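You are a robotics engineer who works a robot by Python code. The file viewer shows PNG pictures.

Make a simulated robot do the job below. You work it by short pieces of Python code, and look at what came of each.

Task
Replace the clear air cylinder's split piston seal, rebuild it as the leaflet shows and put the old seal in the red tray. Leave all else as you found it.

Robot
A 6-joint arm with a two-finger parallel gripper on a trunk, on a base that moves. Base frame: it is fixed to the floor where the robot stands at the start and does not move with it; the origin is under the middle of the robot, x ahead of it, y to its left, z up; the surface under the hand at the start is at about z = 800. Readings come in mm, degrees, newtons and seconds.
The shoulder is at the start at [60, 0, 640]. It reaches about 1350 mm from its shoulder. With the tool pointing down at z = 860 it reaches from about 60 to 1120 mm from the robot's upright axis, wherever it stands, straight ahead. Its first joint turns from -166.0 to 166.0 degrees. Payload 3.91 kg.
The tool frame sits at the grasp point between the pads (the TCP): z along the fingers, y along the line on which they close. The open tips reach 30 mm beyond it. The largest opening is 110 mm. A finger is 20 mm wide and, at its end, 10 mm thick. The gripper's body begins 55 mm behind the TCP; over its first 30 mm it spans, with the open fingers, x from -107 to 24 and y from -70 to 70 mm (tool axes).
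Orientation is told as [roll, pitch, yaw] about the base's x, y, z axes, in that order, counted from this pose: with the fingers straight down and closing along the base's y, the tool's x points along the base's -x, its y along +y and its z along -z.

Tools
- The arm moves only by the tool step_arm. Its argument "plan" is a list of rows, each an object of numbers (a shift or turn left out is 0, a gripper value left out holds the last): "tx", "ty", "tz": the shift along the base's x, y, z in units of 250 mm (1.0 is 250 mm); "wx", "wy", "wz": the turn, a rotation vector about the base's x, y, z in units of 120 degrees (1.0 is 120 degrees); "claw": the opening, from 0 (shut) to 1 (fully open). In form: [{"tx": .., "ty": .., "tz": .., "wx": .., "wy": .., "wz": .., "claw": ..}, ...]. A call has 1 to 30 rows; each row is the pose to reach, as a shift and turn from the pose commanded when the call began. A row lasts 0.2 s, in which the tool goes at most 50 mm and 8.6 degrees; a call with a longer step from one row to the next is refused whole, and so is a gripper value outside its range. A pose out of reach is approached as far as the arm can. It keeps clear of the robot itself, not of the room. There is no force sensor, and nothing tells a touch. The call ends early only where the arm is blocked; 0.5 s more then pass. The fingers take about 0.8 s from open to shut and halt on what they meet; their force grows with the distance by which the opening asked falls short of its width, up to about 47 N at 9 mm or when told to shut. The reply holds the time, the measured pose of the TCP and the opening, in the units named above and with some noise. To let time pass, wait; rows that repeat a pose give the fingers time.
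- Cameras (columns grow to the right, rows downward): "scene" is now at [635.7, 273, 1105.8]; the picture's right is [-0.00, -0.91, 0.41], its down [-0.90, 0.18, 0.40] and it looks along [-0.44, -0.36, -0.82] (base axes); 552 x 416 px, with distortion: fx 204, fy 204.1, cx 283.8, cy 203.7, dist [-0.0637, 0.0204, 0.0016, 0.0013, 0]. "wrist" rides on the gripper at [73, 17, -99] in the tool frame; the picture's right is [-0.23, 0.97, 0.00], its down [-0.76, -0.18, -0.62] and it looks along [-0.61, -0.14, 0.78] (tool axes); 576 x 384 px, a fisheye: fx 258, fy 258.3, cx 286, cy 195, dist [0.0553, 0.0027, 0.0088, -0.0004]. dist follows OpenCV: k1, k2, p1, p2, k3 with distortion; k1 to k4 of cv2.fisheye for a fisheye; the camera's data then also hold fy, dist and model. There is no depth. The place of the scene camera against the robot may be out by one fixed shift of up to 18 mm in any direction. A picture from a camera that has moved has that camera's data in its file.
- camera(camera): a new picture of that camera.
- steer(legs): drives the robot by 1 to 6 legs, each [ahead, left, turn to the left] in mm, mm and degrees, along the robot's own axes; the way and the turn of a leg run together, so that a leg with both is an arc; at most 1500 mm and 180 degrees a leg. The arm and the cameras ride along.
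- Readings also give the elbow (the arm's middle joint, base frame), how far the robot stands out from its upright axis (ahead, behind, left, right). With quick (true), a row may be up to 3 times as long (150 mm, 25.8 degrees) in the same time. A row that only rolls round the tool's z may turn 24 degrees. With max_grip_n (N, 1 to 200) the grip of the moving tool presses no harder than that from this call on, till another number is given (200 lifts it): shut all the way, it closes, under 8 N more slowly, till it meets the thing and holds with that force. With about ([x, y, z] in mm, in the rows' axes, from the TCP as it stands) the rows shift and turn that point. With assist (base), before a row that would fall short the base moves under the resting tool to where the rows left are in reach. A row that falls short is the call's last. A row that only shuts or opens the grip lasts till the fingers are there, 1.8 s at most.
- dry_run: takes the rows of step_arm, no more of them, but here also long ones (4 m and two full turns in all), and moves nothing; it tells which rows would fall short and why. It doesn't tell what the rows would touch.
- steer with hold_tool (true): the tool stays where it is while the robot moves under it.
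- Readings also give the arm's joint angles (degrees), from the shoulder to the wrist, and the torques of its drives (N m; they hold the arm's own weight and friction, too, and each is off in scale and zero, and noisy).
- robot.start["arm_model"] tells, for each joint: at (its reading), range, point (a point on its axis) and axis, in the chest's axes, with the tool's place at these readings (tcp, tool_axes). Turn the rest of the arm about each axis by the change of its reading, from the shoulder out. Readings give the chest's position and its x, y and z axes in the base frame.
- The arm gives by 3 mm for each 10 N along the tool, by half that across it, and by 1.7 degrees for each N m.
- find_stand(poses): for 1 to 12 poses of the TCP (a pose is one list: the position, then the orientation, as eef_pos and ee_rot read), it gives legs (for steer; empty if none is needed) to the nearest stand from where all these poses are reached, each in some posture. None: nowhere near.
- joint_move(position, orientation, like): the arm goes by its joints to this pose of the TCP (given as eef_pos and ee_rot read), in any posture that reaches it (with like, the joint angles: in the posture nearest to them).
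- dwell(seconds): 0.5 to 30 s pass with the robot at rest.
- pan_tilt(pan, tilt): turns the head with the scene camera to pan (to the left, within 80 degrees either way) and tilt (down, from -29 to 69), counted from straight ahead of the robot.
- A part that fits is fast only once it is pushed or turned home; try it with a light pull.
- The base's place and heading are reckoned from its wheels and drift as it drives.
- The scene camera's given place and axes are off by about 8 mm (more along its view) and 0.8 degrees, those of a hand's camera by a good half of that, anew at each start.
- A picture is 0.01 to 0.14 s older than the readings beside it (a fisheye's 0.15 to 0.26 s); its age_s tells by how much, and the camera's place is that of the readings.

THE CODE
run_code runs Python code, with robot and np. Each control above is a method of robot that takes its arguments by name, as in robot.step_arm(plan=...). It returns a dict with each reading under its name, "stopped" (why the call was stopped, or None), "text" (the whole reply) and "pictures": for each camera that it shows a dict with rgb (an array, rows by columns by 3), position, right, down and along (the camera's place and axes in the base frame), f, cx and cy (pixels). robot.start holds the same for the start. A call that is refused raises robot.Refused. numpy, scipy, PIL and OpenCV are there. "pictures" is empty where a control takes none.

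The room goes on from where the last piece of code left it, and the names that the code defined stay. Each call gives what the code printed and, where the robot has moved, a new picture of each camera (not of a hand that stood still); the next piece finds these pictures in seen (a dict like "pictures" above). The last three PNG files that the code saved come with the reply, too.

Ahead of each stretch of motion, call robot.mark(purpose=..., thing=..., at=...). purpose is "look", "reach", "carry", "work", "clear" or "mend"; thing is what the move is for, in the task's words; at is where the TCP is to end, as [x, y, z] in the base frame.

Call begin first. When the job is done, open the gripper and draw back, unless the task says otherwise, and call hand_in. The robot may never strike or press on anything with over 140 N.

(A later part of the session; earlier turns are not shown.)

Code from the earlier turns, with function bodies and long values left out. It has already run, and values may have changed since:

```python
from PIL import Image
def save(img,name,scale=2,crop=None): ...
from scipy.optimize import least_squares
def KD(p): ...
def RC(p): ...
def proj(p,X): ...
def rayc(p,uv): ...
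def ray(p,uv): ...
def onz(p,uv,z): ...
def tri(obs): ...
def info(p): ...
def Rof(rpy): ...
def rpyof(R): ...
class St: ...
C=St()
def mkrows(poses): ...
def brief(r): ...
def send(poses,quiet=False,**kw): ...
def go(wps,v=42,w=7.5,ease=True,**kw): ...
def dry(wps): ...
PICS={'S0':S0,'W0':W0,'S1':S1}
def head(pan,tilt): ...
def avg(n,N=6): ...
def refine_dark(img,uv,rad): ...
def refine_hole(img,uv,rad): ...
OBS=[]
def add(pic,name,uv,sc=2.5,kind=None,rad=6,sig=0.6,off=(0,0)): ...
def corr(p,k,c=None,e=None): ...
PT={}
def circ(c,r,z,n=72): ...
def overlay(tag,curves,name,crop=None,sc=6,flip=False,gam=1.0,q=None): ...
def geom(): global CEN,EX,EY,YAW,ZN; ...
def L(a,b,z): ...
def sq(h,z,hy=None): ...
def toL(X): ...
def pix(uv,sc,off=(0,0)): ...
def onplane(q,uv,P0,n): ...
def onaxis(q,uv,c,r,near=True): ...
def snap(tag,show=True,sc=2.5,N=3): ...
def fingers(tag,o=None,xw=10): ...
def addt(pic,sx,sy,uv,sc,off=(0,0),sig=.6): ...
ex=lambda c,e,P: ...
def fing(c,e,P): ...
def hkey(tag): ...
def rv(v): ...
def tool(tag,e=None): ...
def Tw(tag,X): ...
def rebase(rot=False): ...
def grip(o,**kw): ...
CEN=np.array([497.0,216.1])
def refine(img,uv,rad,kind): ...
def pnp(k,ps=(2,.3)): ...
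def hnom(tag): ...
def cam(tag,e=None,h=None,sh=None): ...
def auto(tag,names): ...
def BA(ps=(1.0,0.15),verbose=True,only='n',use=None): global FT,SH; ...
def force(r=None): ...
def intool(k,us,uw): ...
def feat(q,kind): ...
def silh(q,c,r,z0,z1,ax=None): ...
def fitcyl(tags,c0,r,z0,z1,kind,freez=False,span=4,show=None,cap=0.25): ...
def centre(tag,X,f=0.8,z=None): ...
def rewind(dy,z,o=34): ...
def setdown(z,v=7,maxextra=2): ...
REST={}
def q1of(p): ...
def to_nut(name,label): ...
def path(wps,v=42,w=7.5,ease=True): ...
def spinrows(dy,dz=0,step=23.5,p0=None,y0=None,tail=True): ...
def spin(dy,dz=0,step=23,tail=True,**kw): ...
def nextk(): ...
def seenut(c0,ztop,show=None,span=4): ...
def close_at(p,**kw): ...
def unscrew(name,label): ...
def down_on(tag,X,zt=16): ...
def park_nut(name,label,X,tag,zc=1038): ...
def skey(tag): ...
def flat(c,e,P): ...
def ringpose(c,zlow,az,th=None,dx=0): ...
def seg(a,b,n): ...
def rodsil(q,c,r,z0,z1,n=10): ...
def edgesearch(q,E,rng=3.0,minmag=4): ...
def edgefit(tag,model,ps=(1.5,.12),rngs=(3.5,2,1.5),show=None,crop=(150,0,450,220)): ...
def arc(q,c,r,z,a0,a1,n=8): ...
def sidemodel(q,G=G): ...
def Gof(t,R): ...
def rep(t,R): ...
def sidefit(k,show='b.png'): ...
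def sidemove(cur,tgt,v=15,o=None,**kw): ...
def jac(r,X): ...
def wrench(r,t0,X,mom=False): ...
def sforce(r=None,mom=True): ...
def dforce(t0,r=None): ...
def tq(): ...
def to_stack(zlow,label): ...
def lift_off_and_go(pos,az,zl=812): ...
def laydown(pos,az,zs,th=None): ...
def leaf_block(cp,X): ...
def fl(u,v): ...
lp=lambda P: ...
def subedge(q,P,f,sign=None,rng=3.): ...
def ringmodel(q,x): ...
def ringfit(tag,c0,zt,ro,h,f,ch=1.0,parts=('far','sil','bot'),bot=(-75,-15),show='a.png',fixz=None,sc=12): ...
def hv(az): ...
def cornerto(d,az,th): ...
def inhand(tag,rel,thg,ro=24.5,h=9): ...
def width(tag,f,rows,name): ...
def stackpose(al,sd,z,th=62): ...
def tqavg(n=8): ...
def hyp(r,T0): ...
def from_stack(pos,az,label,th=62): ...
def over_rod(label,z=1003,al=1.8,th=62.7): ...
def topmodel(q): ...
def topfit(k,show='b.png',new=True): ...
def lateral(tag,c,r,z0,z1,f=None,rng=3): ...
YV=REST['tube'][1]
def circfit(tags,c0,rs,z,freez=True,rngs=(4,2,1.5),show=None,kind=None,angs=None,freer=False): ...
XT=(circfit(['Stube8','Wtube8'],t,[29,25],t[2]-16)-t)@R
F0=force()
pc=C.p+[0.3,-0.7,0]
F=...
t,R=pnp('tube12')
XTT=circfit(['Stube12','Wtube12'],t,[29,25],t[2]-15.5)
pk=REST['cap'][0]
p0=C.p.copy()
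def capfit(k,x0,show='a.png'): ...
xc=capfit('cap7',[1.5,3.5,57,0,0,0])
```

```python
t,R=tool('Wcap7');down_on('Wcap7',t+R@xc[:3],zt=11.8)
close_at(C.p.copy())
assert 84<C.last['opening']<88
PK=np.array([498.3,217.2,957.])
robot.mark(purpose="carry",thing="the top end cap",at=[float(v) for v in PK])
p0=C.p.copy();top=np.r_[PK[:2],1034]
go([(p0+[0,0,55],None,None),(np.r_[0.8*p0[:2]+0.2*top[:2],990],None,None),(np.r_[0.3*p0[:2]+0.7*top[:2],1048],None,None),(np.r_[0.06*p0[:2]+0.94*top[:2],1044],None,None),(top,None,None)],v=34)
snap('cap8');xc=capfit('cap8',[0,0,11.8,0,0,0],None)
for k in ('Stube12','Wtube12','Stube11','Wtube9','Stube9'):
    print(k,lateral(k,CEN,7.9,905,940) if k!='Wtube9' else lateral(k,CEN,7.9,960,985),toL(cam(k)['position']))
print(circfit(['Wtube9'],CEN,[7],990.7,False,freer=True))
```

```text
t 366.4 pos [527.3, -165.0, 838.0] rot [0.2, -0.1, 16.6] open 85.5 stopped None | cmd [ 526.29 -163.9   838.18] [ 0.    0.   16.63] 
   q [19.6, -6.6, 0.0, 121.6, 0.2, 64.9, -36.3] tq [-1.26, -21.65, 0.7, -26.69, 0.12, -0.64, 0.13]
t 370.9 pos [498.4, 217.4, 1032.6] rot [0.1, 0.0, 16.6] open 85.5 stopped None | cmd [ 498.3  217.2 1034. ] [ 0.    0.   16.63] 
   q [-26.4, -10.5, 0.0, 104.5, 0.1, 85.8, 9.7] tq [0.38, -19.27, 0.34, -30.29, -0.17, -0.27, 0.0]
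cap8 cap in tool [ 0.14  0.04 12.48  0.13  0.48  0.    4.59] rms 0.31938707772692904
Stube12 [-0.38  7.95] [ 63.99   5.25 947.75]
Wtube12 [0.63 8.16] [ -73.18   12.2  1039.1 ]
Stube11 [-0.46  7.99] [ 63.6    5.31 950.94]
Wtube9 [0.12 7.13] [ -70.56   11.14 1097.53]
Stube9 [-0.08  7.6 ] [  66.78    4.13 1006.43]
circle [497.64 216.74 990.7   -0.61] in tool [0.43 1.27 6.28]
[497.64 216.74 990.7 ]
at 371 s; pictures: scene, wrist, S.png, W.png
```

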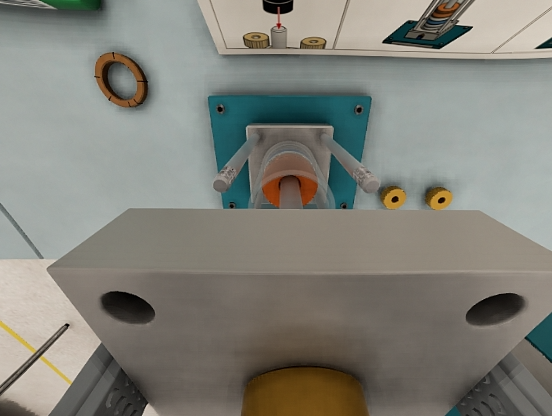

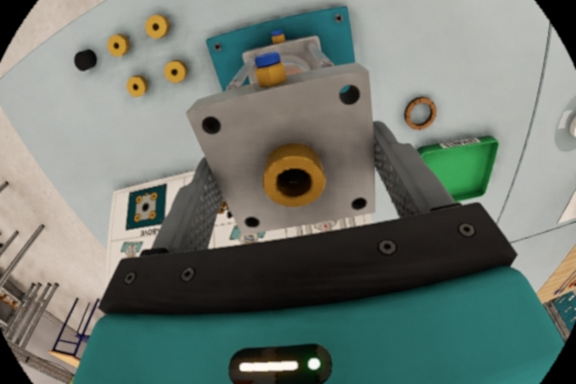

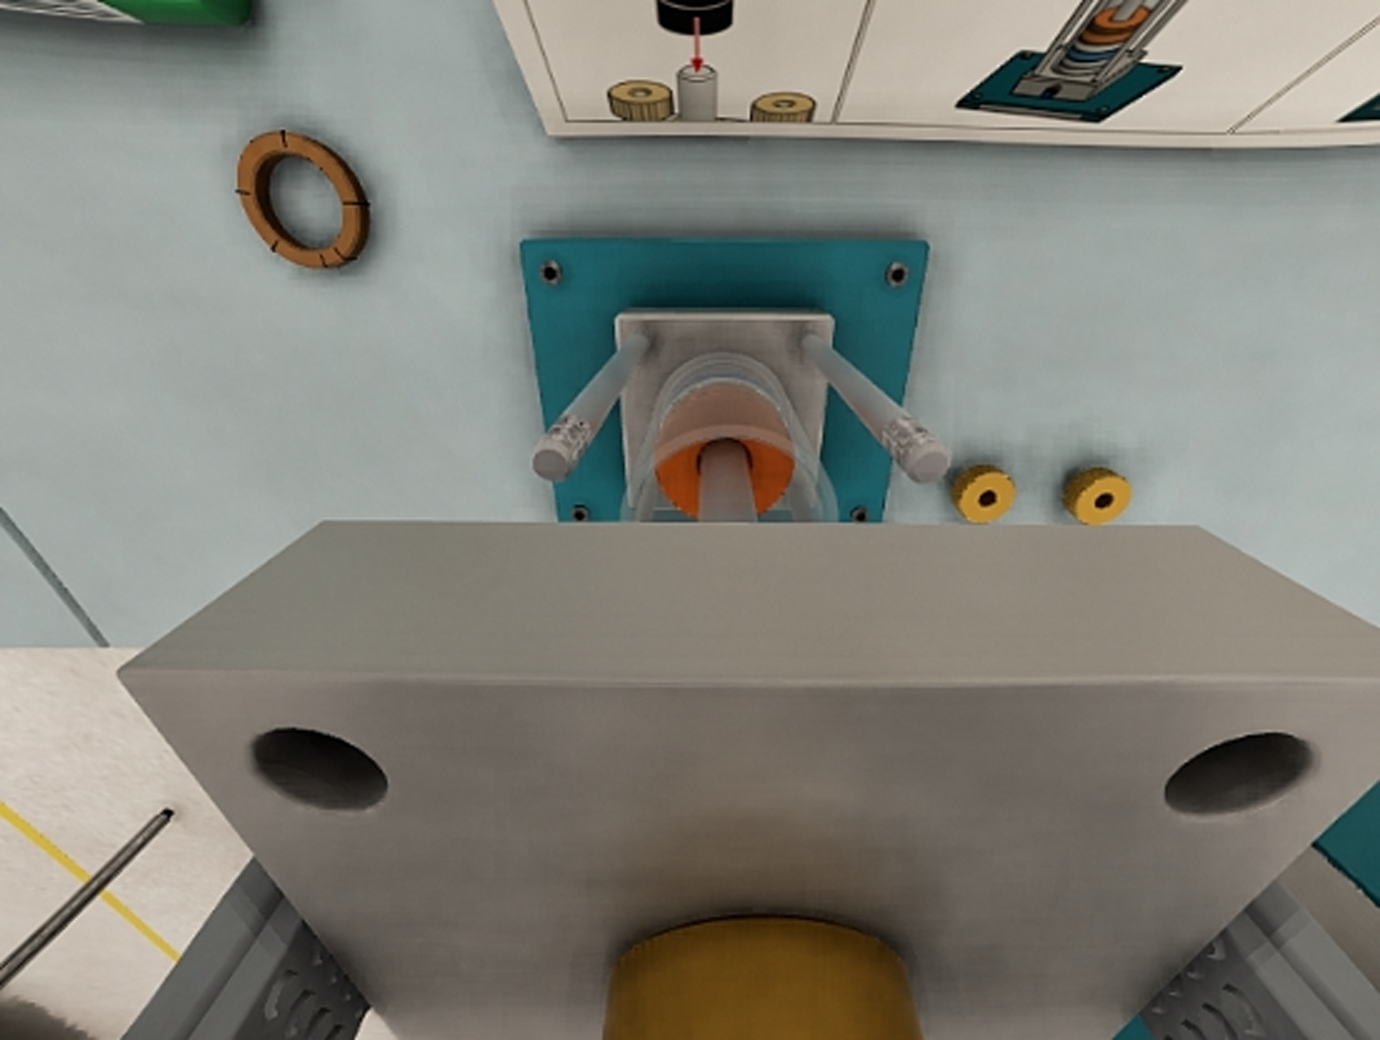

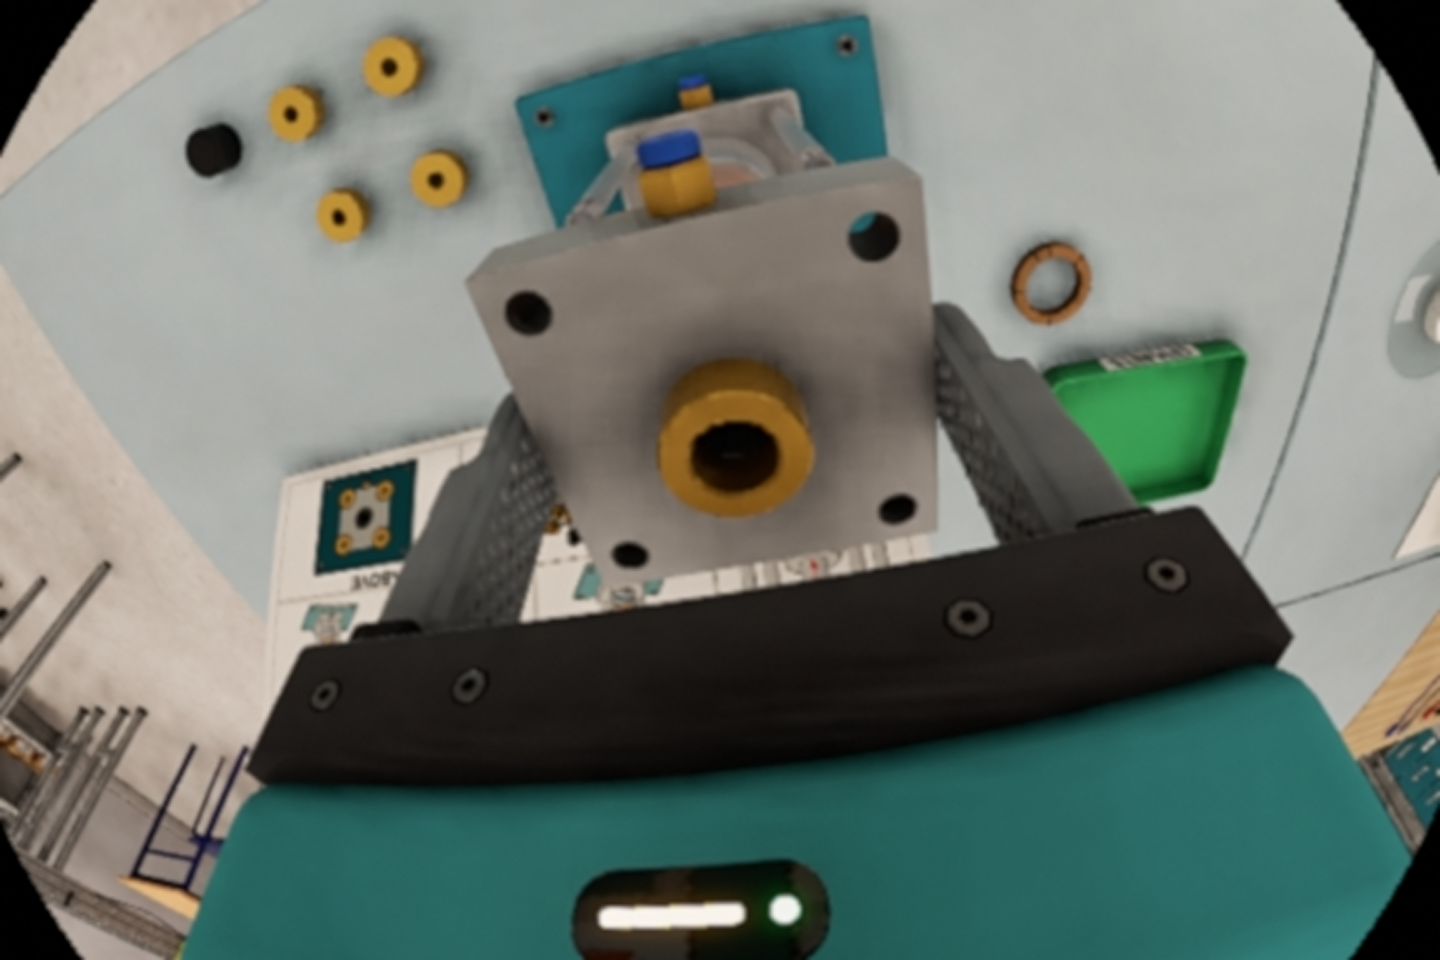

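```python
def tips(k,names=('BL','BR'),cams='S'):
    for c_ in cams:
        tag=c_+k;q=cam(tag)
        for n in names:
            P=PT['t'+n];uv=proj(q,P)[0];sh=np.zeros(2)
            for rng in(4,2,1.2):
                Pn=onz(q,uv+sh,P[2]);E=[arc(q,Pn,2.85,P[2],-180,170,24)]
                m=edgesearch(q,E,rng,3);X=np.array([E[0][a[1]] for a in m]);N=np.array([a[3] for a in m]);e=((np.array([a[2] for a in m])-proj(q,X))*N).sum(1)
                sh=sh+least_squares(lambda s:N@s[:2]+s[2]-e,[0,0,0],loss='cauchy',f_scale=.5).x[:2]
            OBS[:]=[o for o in OBS if not(o[0]==tag and o[1]=='t'+n)];OBS.append((tag,'t'+n,uv+sh,.5))
auto('Scap8',['sBL','sBR','pBL' if 'pBL' in PT else 'sBL']);auto('Wcap8',['sFL','sFR','pBR','pFL','pFR']);pnp('cap8')
tips('cap8');t,R=pnp('cap8')
ims=[]
for n in('tBL','tBR'):
    u=proj(cam('Scap8'),PT[n])[0].astype(int);ims.append(overlay('Scap8',[circ(PT[n],2.85,961.2),circ(PT[n],4,960)],'a.png',(u[0]-16,u[1]-16,u[0]+16,u[1]+16),20))
Image.fromarray(np.hstack(ims)).save('a.png')
cb=t+R@(xc[:3]+rv(xc[3:6])@[0,0,24]);print('cap bottom centre',cb,'yaw',rpyof(R@rv(xc[3:6])))
```

```text
cap8 seen [ 498.24  217.53 1032.8 ] [ 0.05  0.05 16.68] read [ 498.4  217.4 1032.6] [ 0.1  0.  16.6] cmd [ 498.3  217.2 1034. ] | SsBR:0.3 SsBL:0.1 WsFL:0.2 WsFR:0.2 WpBR:0.1 WpFL:0.1 WpFR:0.5
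cap8 seen [ 498.31  217.12 1032.91] [ 0.14  0.04 16.68] read [ 498.4  217.4 1032.6] [ 0.1  0.  16.6] cmd [ 498.3  217.2 1034. ] | SsBR:0.3 SsBL:0.1 WsFL:0.2 WsFR:0.2 WpBR:0.0 WpFL:0.1 WpFR:0.5 StBL:0.1 StBR:0.0
cap bottom centre [497.93 217.08 996.43] yaw [ 0.    0.52 16.68]
at 371 s; pictures: a.png
```

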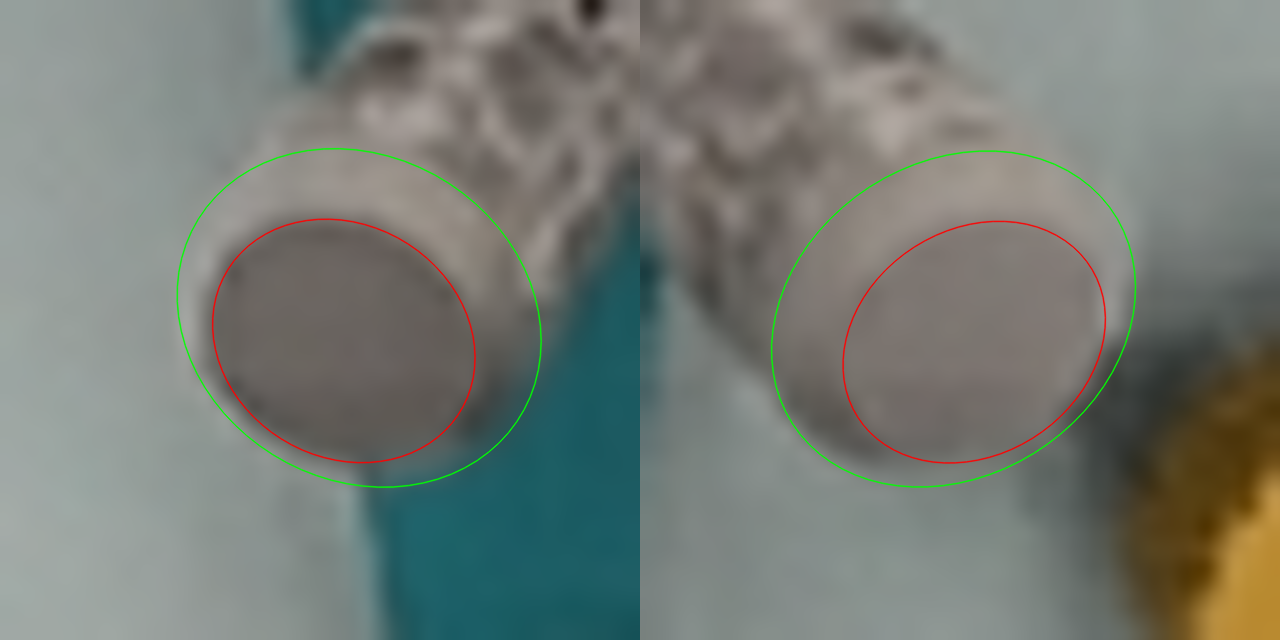

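```python
F0=force();pc=C.p+[-0.7,-0.4,0]
robot.mark(purpose="work",thing="the top end cap, onto the rod and tie rods",at=[float(pc[0]),float(pc[1]),957.])
go([(pc-[0,0,4],None,None),(pc-[0,0,12],None,None)],v=4,ease=False,quiet=True);F=force()-F0;print(C.last['eef_pos'],F)
if F[2]<5:
    go([(C.p-[0,0,23],None,None)],v=7);F=force()-F0;print(F)
snap('cap9');auto('Scap9',['sBL','sBR']);auto('Wcap9',['sFL','sFR','pBR','pFL','pFR']);t,R=pnp('cap9')
xc=capfit('cap9',xc[:6],None);cb=t+R@(xc[:3]+rv(xc[3:6])@[0,0,20]);print('cap underside centre',cb,'yaw',rpyof(R@rv(xc[3:6])))
```

```text
[498.6, 214.8, 1021.7] [0.05 0.54 0.6 ]
t 373.7 pos [498.3, 215.6, 998.9] rot [0.2, -0.1, 16.6] open 85.5 stopped None | cmd [497.6 216.8 999. ] [ 0.    0.   16.63] 
   q [-26.2, -10.6, 0.0, 108.2, 0.1, 82.2, 9.6] tq [-0.51, -20.42, 0.68, -29.88, -0.15, -0.27, 0.09]
[ 0.04 -0.08  0.78]
cap9 seen [497.69 215.89 998.63] [ 0.12  0.07 16.69] read [498.3 215.6 998.9] [ 0.2 -0.1 16.6] cmd [497.6 216.8 999. ] | SsBL:0.2 SsBR:0.3 WsFL:0.2 WsFR:0.1 WpBR:0.1 WpFL:0.1 WpFR:0.3
cap9 cap in tool [ 0.15  0.   12.48  0.12  0.48  0.02  4.62] rms 0.3383517590265657
cap underside centre [497.34 215.82 966.15] yaw [ 0.01  0.55 16.68]
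at 374 s; pictures: scene, wrist, S.png, W.png
```

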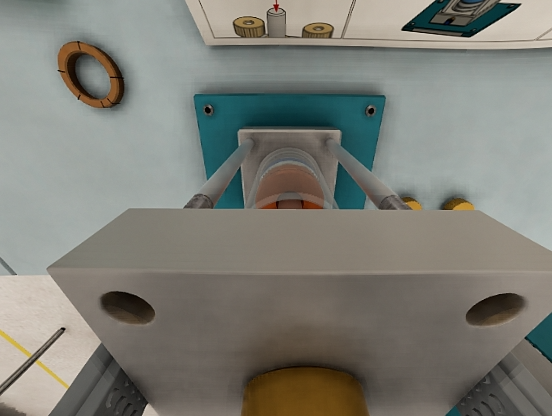

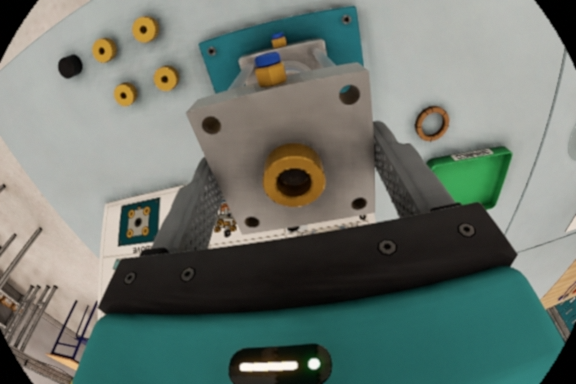

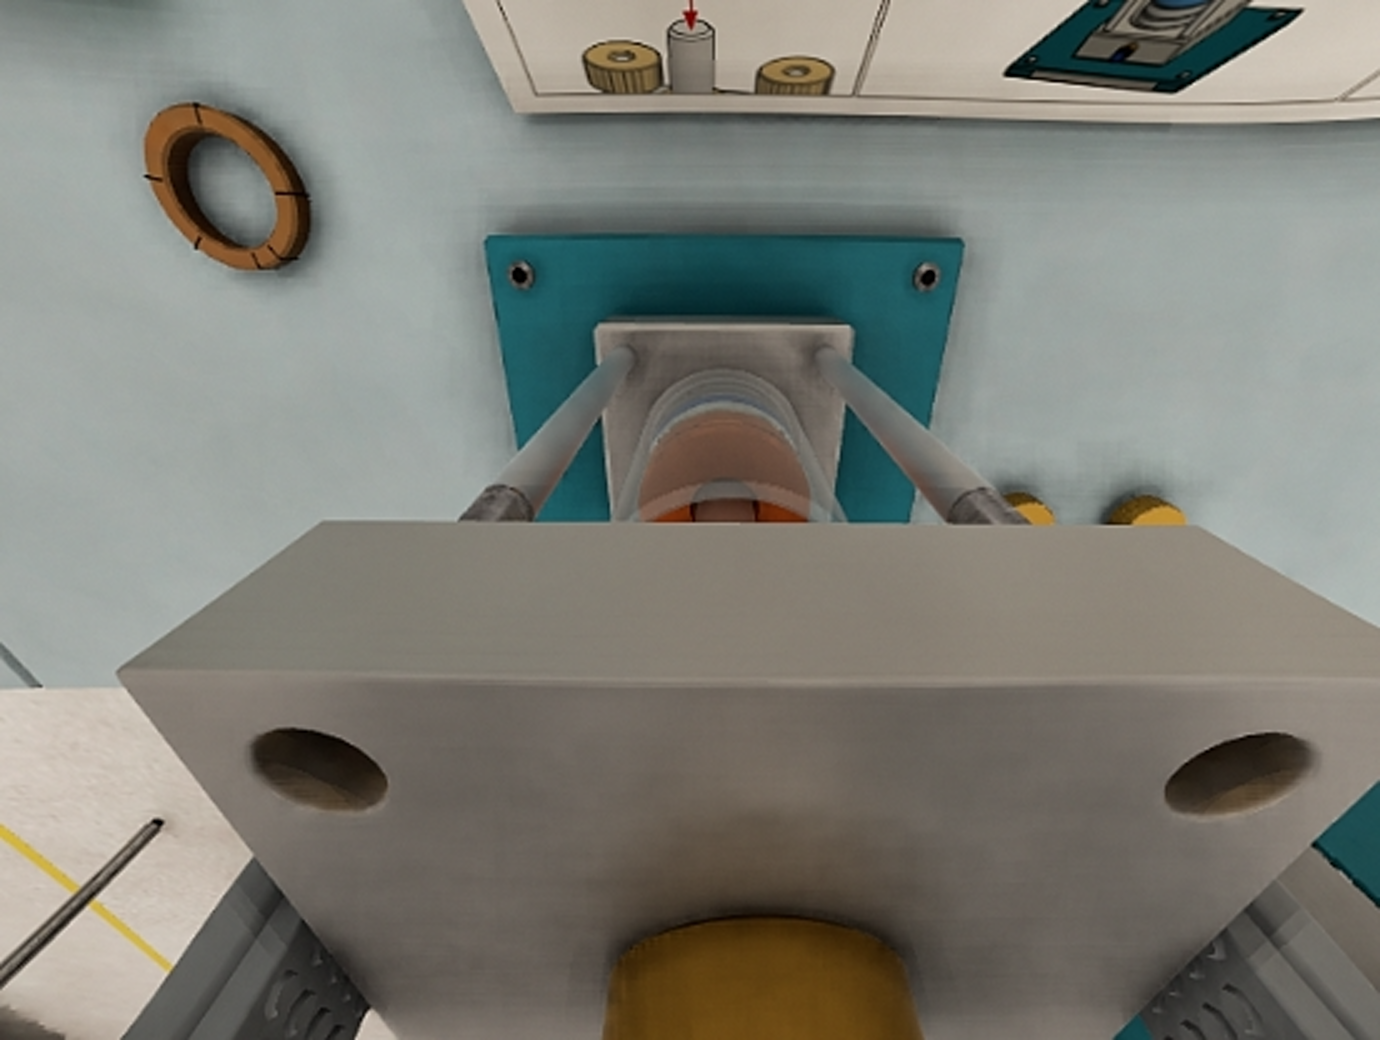

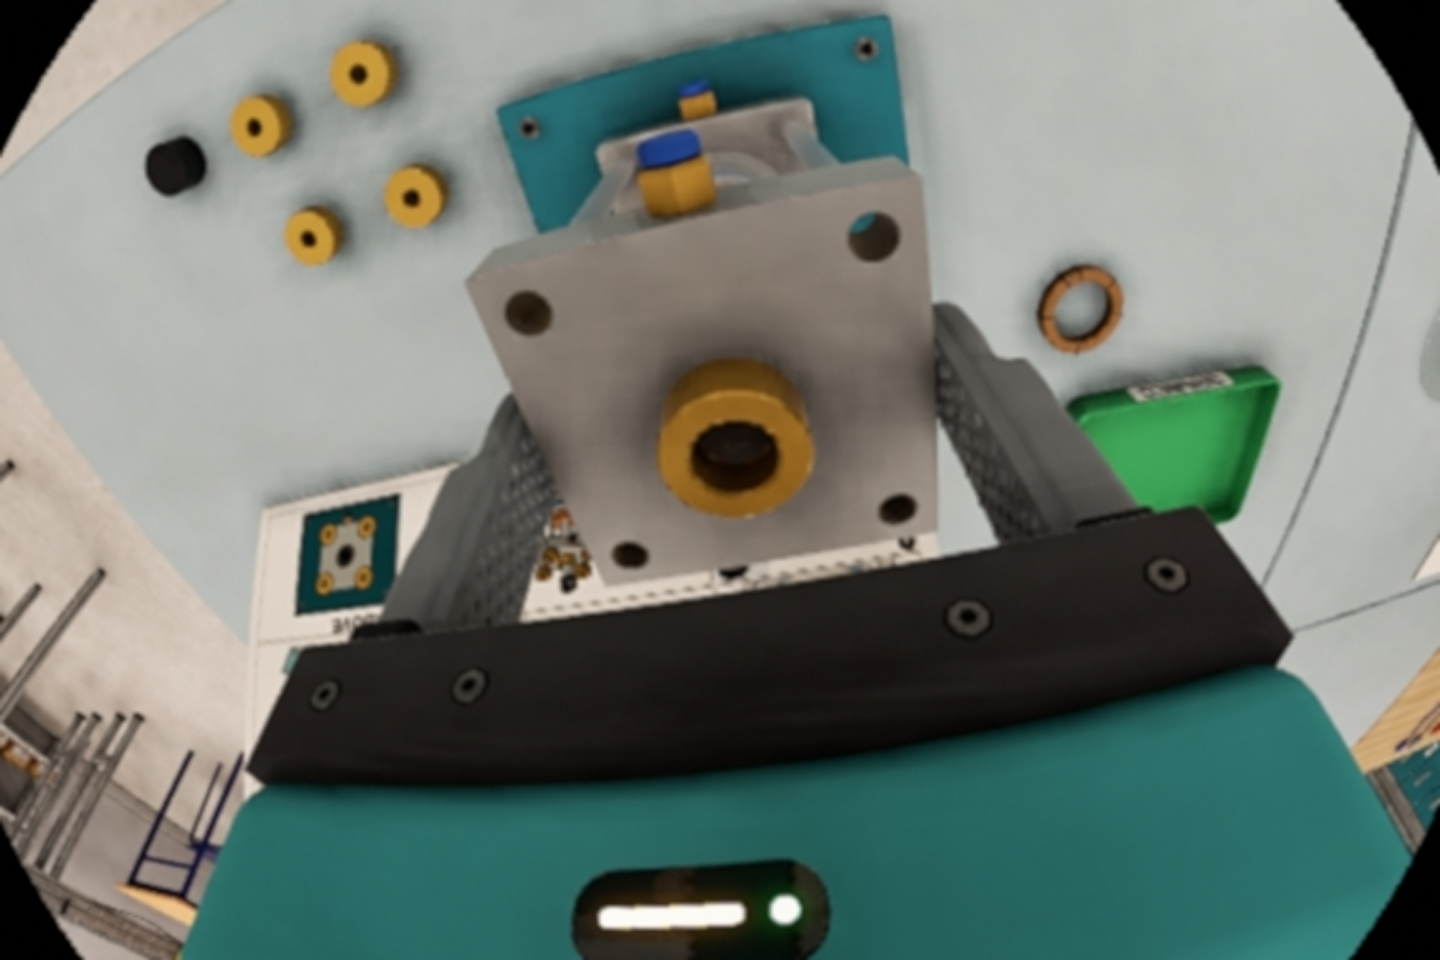

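```python
pc=C.p+[-0.25,0.6,0]
go([(pc-[0,0,3],None,None),(pc-[0,0,11],None,None)],v=3.5,ease=False,quiet=True);F=force()-F0;print(C.last['eef_pos'],F)
if F[2]<5:
    go([(C.p-[0,0,29.5],None,None)],v=6);F=force()-F0;print(F)
snap('cap10');auto('Scap10',['sBL','sBR']);auto('Wcap10',['sFL','sFR','pBR','pFL','pFR']);t,R=pnp('cap10')
xc=capfit('cap10',xc[:6],None);print('cap top centre',t+R@xc[:3],'yaw',rpyof(R@rv(xc[3:6])))
```

```text
[497.5, 215.7, 986.9] [0.17 0.5  0.52]
t 376.5 pos [498.6, 216.1, 957.8] rot [0.1, -0.1, 16.6] open 85.5 stopped None | cmd [497.35 217.4  958.5 ] [ 0.    0.   16.63] 
   q [-26.3, -10.3, 0.0, 112.1, 0.1, 77.9, 9.6] tq [-0.21, -17.72, 1.05, -27.61, -0.06, -0.35, 0.05]
[-0.11 -0.62  5.12]
cap10 seen [497.17 216.08 958.18] [ 0.1   0.01 16.65] read [498.6 216.1 957.8] [ 0.1 -0.1 16.6] cmd [497.35 217.4  958.5 ] | SsBL:0.1 SsBR:0.3 WsFL:0.1 WsFR:0.1 WpBR:0.1 WpFL:0.1 WpFR:0.5
cap10 cap in tool [ 0.21 -0.14 12.99  0.03 -0.15  0.09  4.56] rms 0.5490238858043827
cap top centre [497.   215.91 945.19] yaw [ 0.07 -0.14 16.55]
at 377 s; pictures: scene, wrist, S.png, W.png
```

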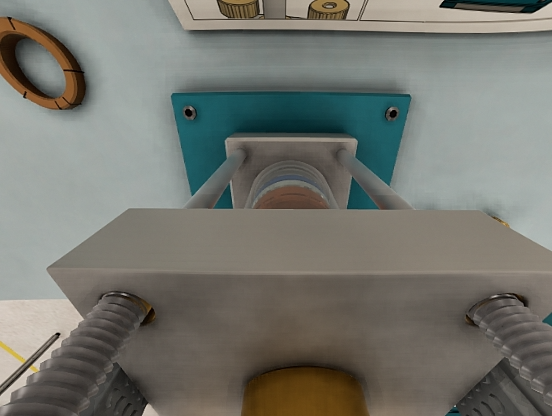

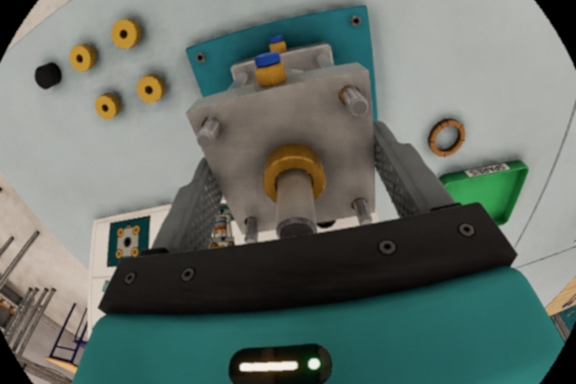

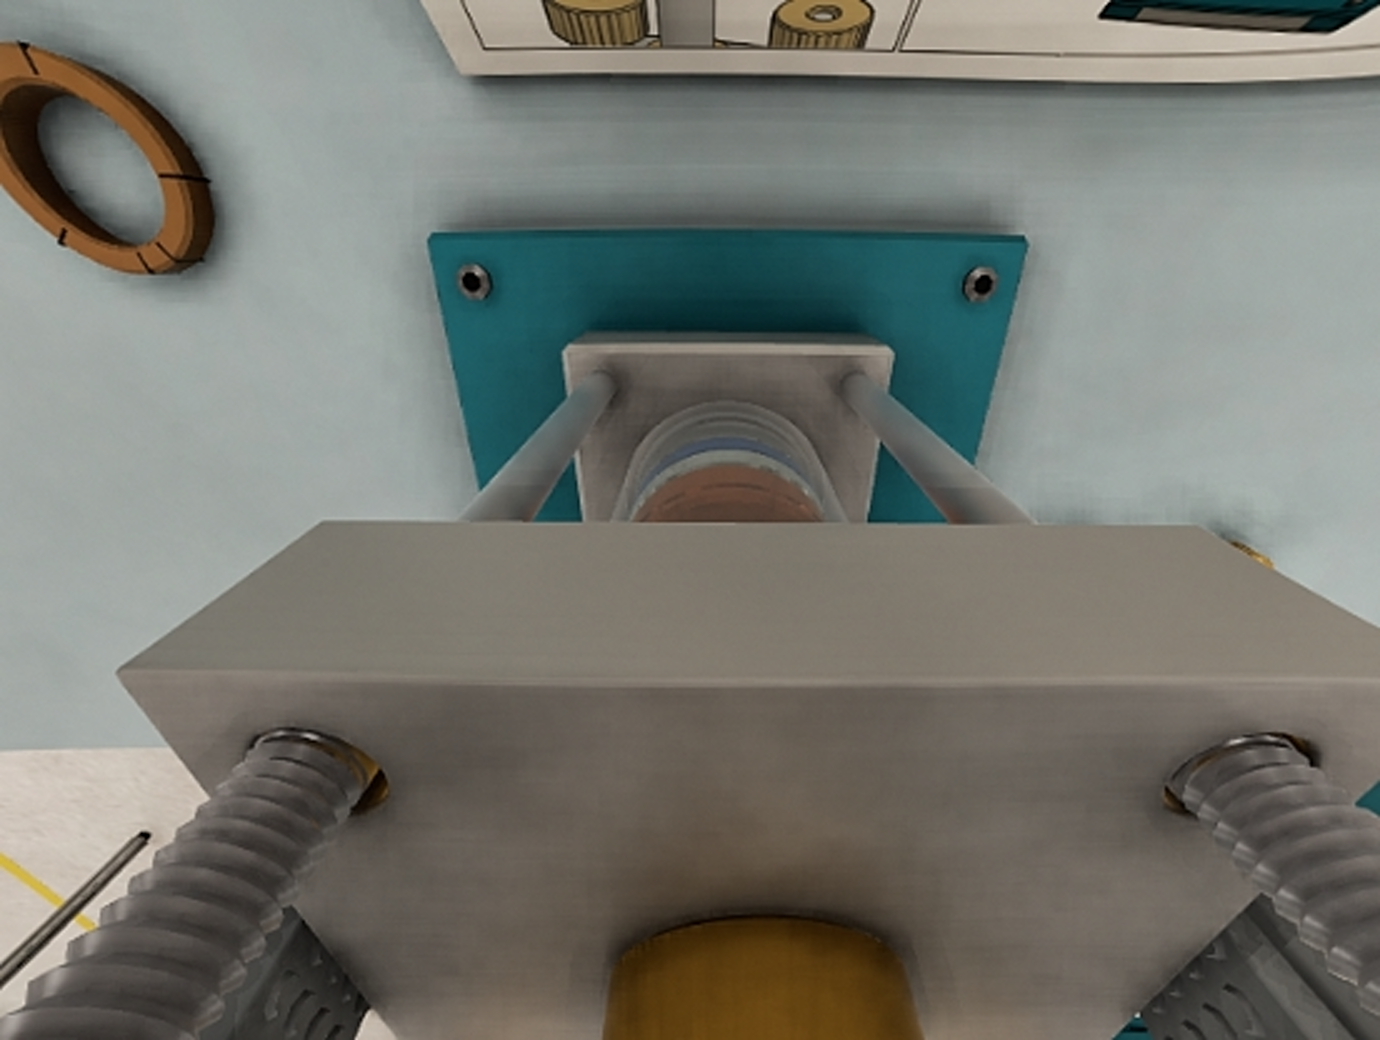

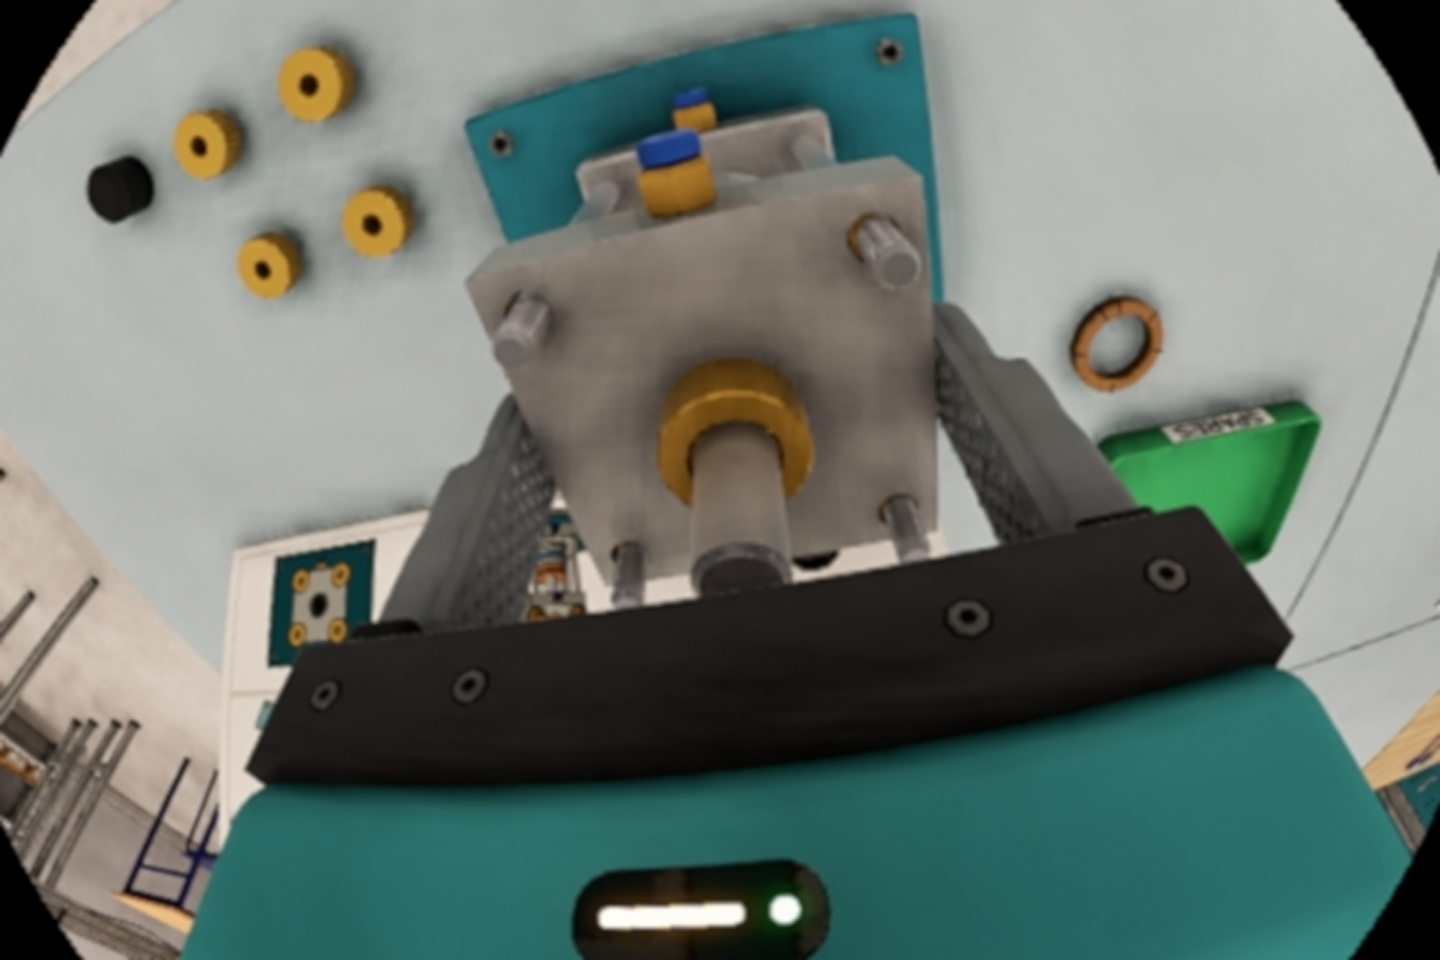

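```python
go([(C.p+[0,0.2,-2.5],None,None)],v=3);print(force()-F0)
snap('cap11',show=False);auto('Scap11',['sBL','sBR']);auto('Wcap11',['sFL','sFR','pBR','pFL','pFR']);t,R=pnp('cap11')
print('cap top',t[2]-12.48)
a=[PICS[k]['rgb'][190:416,20:240] for k in('Scap1','Scap2','Scap11')]
save(np.hstack(a),'a.png',2.5)
```

```text
t 377.2 pos [498.6, 216.0, 957.8] rot [0.2, -0.1, 16.6] open 85.5 stopped None | cmd [497.35 217.6  956.  ] [ 0.    0.   16.63] 
   q [-26.2, -10.3, 0.0, 112.1, 0.2, 77.9, 9.6] tq [1.1, -12.83, 1.06, -21.88, -0.85, -0.19, -0.05]
[-1.06  3.   15.21]
cap11 seen [497.23 215.93 958.25] [ 0.16  0.02 16.65] read [498.6 216.  957.8] [ 0.2 -0.1 16.6] cmd [497.35 217.6  956.  ] | SsBL:0.1 SsBR:0.3 WsFL:0.1 WsFR:0.1 WpBR:0.1 WpFL:0.1 WpFR:0.4
cap top 945.7694413085688
at 377 s; pictures: scene, wrist, a.png
```

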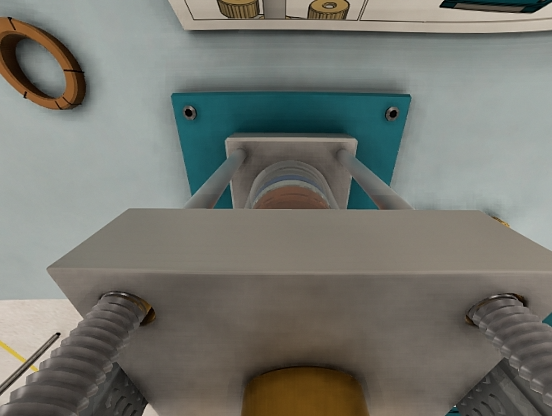

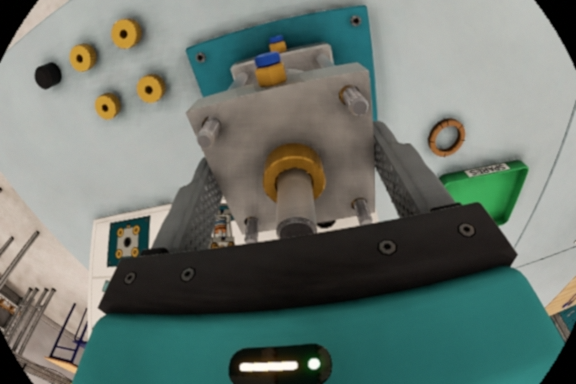

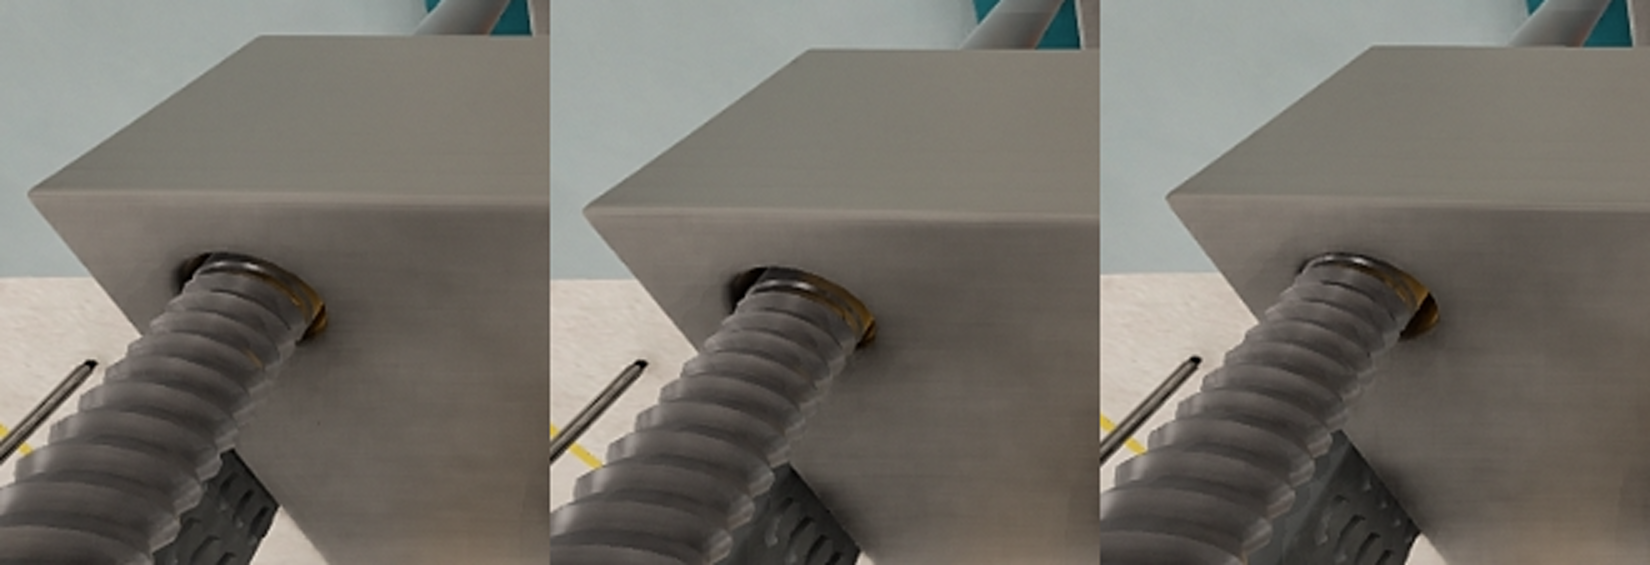

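```python
def capedges(k,z0,show=None):
    tags=['S'+k,'W'+k];Q=[cam(t) for t in tags];x=np.r_[CEN,z0,0,0,0];xi=x.copy()
    def model(x,i):
        Rc=rv([x[3],x[4],x[5]+YAW]);f=lambda a,b,n=14:seg(x[:3]+Rc@a,x[:3]+Rc@b,n)
        if i==0: return [f([43,40,0],[43,-40,0]),f([43,40,-20],[43,-40,-20]),f([41,43,0],[30,43,0],6),f([43,43,-2],[43,43,-18],6),f([43,-43,-8],[43,-43,-18],6)]
        return [f([-43,40,0],[-43,12,0],8),f([-43,-12,0],[-43,-40,0],8),f([-40,43,0],[-14,43,0],8),f([-40,-43,0],[-14,-43,0],8),f([43,20,0],[43,14,0],3),f([43,-14,0],[43,-24,0],3)]
    for rng in(5,2.5,1.5):
        M=[edgesearch(q,model(x,i),rng,4) for i,q in enumerate(Q)]
        def res(x):
            out=[]
            for i,(q,m) in enumerate(zip(Q,M)):
                E=model(x,i);X=np.array([E[a[0]][a[1]] for a in m]);out.append(((proj(q,X)-np.array([a[2] for a in m]))*np.array([a[3] for a in m])).sum(1)*np.array([a[4] for a in m])**.5/.4)
            return np.r_[np.concatenate(out),(x-xi)/[3,3,3,.3,.3,1]]
        x=least_squares(res,x,loss='cauchy').x
    print(k,x,np.sqrt(np.mean(res(x)**2))*.4);return x
for k in('cap1','cap2','cap11'):
    auto('S'+k,['sBL','sBR']);auto('W'+k,['sFL','sFR']);pnp(k);tips(k,('FL','FR'),'W');pnp(k);capedges(k,945)
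a=[PICS[k]['rgb'][::-1,::-1][225:330,190:400] for k in('Wcap1','Wcap11')]
save(np.vstack(a),'a.png',6)
```

```text
cap1 seen [494.95 216.47 956.81] [-0.12 -0.15 16.64] read [495.8 217.  956.9] [-0.1 -0.2 16.6] cmd [497.13 216.37 956.5 ] | SsBL:0.4 SsBR:0.2 WsFL:0.5 WsFR:0.4
cap1 seen [494.67 216.1  956.64] [-0.03 -0.3  16.64] read [495.8 217.  956.9] [-0.1 -0.2 16.6] cmd [497.13 216.37 956.5 ] | SsBL:0.4 SsBR:0.2 WsFL:0.5 WsFR:0.4 WtFL:0.2 WtFR:0.1
cap1 [496.01 216.   945.24  -0.31  -0.29   0.14] 0.5202130883121193
cap2 seen [497.11 216.46 956.77] [-0.12 -0.1  16.59] read [498.5 216.8 956.4] [-0.1 -0.1 16.6] cmd [499.11 216.52 956.5 ] | SsBL:0.2 SsBR:0.0 WsFL:0.3 WsFR:0.1
cap2 seen [496.89 216.13 956.51] [-0.04 -0.23 16.6 ] read [498.5 216.8 956.4] [-0.1 -0.1 16.6] cmd [499.11 216.52 956.5 ] | SsBL:0.3 SsBR:0.2 WsFL:0.2 WsFR:0.1 WtFL:0.4 WtFR:0.3
cap2 [496.76 215.97 945.09  -0.11  -0.26  -0.13] 0.5088538972331148
cap11 seen [497.23 215.93 958.25] [ 0.16  0.02 16.65] read [498.6 216.  957.8] [ 0.2 -0.1 16.6] cmd [497.35 217.6  956.  ] | WpBR:0.1 WpFL:0.1 WpFR:0.4 SsBL:0.1 SsBR:0.3 WsFL:0.1 WsFR:0.1
cap11 seen [496.67 215.63 958.07] [ 0.16 -0.2  16.67] read [498.6 216.  957.8] [ 0.2 -0.1 16.6] cmd [497.35 217.6  956.  ] | WpBR:0.1 WpFL:0.3 WpFR:0.5 SsBL:0.2 SsBR:0.3 WsFL:0.3 WsFR:0.1 WtFL:0.7 WtFR:0.5
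cap11 [496.17 215.36 945.54   0.07   0.53  -0.11] 0.44930477071758235
at 377 s; pictures: a.png
```

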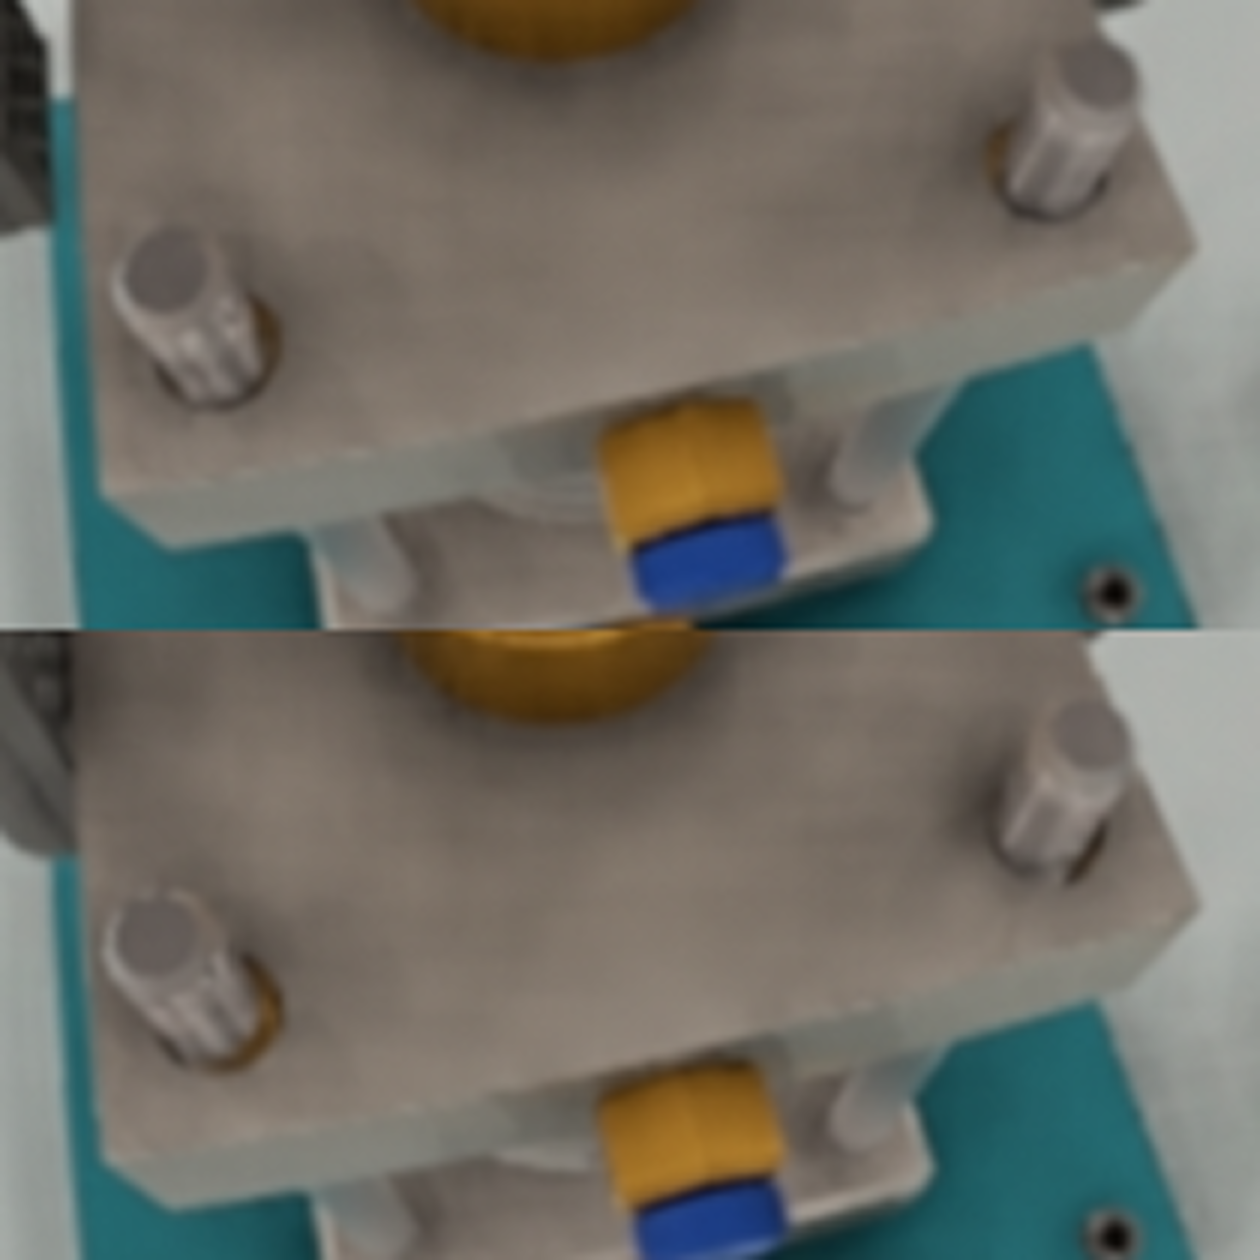

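```python
for r in C.log[:40]: print(r['clock'],r['eef_pos'],r['ee_rot'][2],r['opening'],r['joint torques'][-1])
robot.mark(purpose="clear",thing="the top end cap",at=[float(C.p[0]),float(C.p[1]),1030.])
send([(C.p+[0,0,2],C.R,None),(C.p+[0,0,2],C.R,97/110)],quiet=True)
snap('cap12',show=False);auto('Scap12',['sBL','sBR']);auto('Wcap12',['sFL','sFR']);pnp('cap12');tips('cap12',('FL','FR'),'W');pnp('cap12');capedges('cap12',945)
NP={'FR':np.array([453.2,-2.8]),'FL':np.array([435.1,55.8]),'BR':np.array([509.4,16.1]),'BL':np.array([491.9,75.0])}
s_=NP['BL'];p0=C.p.copy();YP=20
robot.mark(purpose="reach",thing="the first yellow nut",at=[*map(float,s_),832.])
go([(p0+[0,0,42],None,None),(p0+[0,-3,72],None,90),(np.r_[0.5*(p0[:2]+s_),1030],None,62),(np.r_[s_,965],(0,0,YV),42),(np.r_[s_,866],(0,0,YV),40)],v=34)
tag,X=seenut(s_,816.3,show='a.png')
```

```text
4.3 [397.4, 29.4, 1001.0] 16.4 109.9 0.0
8.5 [484.8, 212.2, 1064.4] 16.7 50.2 0.03
11.3 [498.2, 217.6, 1011.3] 16.7 43.9 -0.06
12.0 [497.0, 215.8, 1009.8] 16.6 38.0 0.12
12.6 [497.0, 216.0, 1009.7] 16.6 26.7 0.09
13.9 [495.9, 216.4, 1028.2] 16.6 26.7 0.11
15.1 [497.4, 217.5, 1046.1] 16.6 26.7 0.17
16.1 [496.4, 217.6, 1053.1] 16.6 26.7 0.1
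16.9 [498.6, 215.4, 1057.7] 16.6 26.7 -0.01
20.3 [467.4, -63.0, 841.7] 16.7 26.7 0.03
21.2 [466.7, -63.2, 833.4] 16.7 26.7 0.04
21.8 [465.9, -63.3, 831.3] 16.7 26.7 0.13
22.6 [466.1, -62.8, 831.3] 16.7 39.9 -0.04
27.3 [475.9, 178.4, 1011.1] -139.8 39.1 0.03
28.5 [475.9, 175.3, 976.9] -139.8 39.1 0.1
29.0 [475.8, 175.7, 976.8] -139.8 26.5 0.05
31.6 [473.6, 175.1, 977.6] 20.4 26.5 0.04
33.7 [476.5, 175.3, 979.1] -171.6 26.5 0.12
34.1 [476.5, 175.3, 979.1] -171.6 26.5 -0.04
34.5 [476.5, 175.3, 979.1] -171.6 26.5 -0.04
35.2 [476.2, 173.6, 980.0] -172.0 33.7 0.05
38.6 [475.8, 173.2, 980.4] -140.1 33.7 0.44
39.1 [474.0, 174.9, 979.7] -140.1 26.6 0.01
40.7 [475.5, 175.5, 980.4] -30.1 26.6 0.17
42.2 [475.3, 175.8, 980.3] 80.1 26.6 0.01
42.6 [475.3, 175.8, 980.3] 80.1 26.6 0.09
44.1 [473.9, 175.9, 981.2] -172.2 26.6 0.1
44.8 [476.1, 177.1, 980.6] -172.2 33.7 0.15
45.1 [476.0, 177.1, 980.5] -172.2 33.7 -0.02
48.5 [476.9, 174.8, 981.8] -140.2 33.7 -0.1
49.2 [474.4, 175.8, 979.2] -140.0 33.7 -0.08
49.7 [474.5, 175.6, 979.2] -140.0 26.7 0.04
51.1 [474.7, 175.6, 981.7] -52.1 26.7 0.18
52.6 [475.2, 177.0, 980.6] 58.1 26.7 0.11
54.4 [474.9, 176.9, 980.9] -171.9 26.7 0.09
54.7 [474.9, 176.9, 980.9] -171.9 26.7 0.07
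56.0 [474.9, 177.4, 980.9] -171.9 33.6 0.05
59.3 [472.5, 175.2, 981.0] -140.0 33.6 0.0
60.0 [475.3, 176.7, 979.7] -139.8 33.6 0.04
60.5 [475.4, 176.5, 979.8] -139.8 27.1 0.01
cap12 seen [497.36 215.1  955.79] [ 0.1  -0.01 16.57] read [497.3 216.2 956.4] [ 0.2  0.  16.6] cmd [497.35 217.6  958.  ] | SsBL:0.2 SsBR:0.1 WsFL:0.1 WsFR:0.3
cap12 seen [497.32 214.53 955.42] [ 0.28 -0.1  16.58] read [497.3 216.2 956.4] [ 0.2  0.  16.6] cmd [497.35 217.6  958.  ] | SsBL:0.2 SsBR:0.3 WsFL:0.2 WsFR:0.3 WtFL:0.7 WtFR:0.6
cap12 [496.16 215.43 945.03   0.01  -0.16  -0.19] 0.4759971429291838
t 381.0 pos [492.0, 73.8, 865.3] rot [0.0, -0.2, 16.6] open 40.7 stopped None | cmd [491.9  75.  866. ] [ 0.    0.   16.63] 
   q [-9.7, -13.2, 0.0, 124.6, 0.0, 68.3, -6.9] tq [0.53, -13.65, 1.11, -26.21, -0.05, -0.19, 0.0]
fit [492.24  75.15 816.47] in tool [-0.44  1.23 48.83] score 0.392
at 381 s; pictures: scene, wrist, a.png
```

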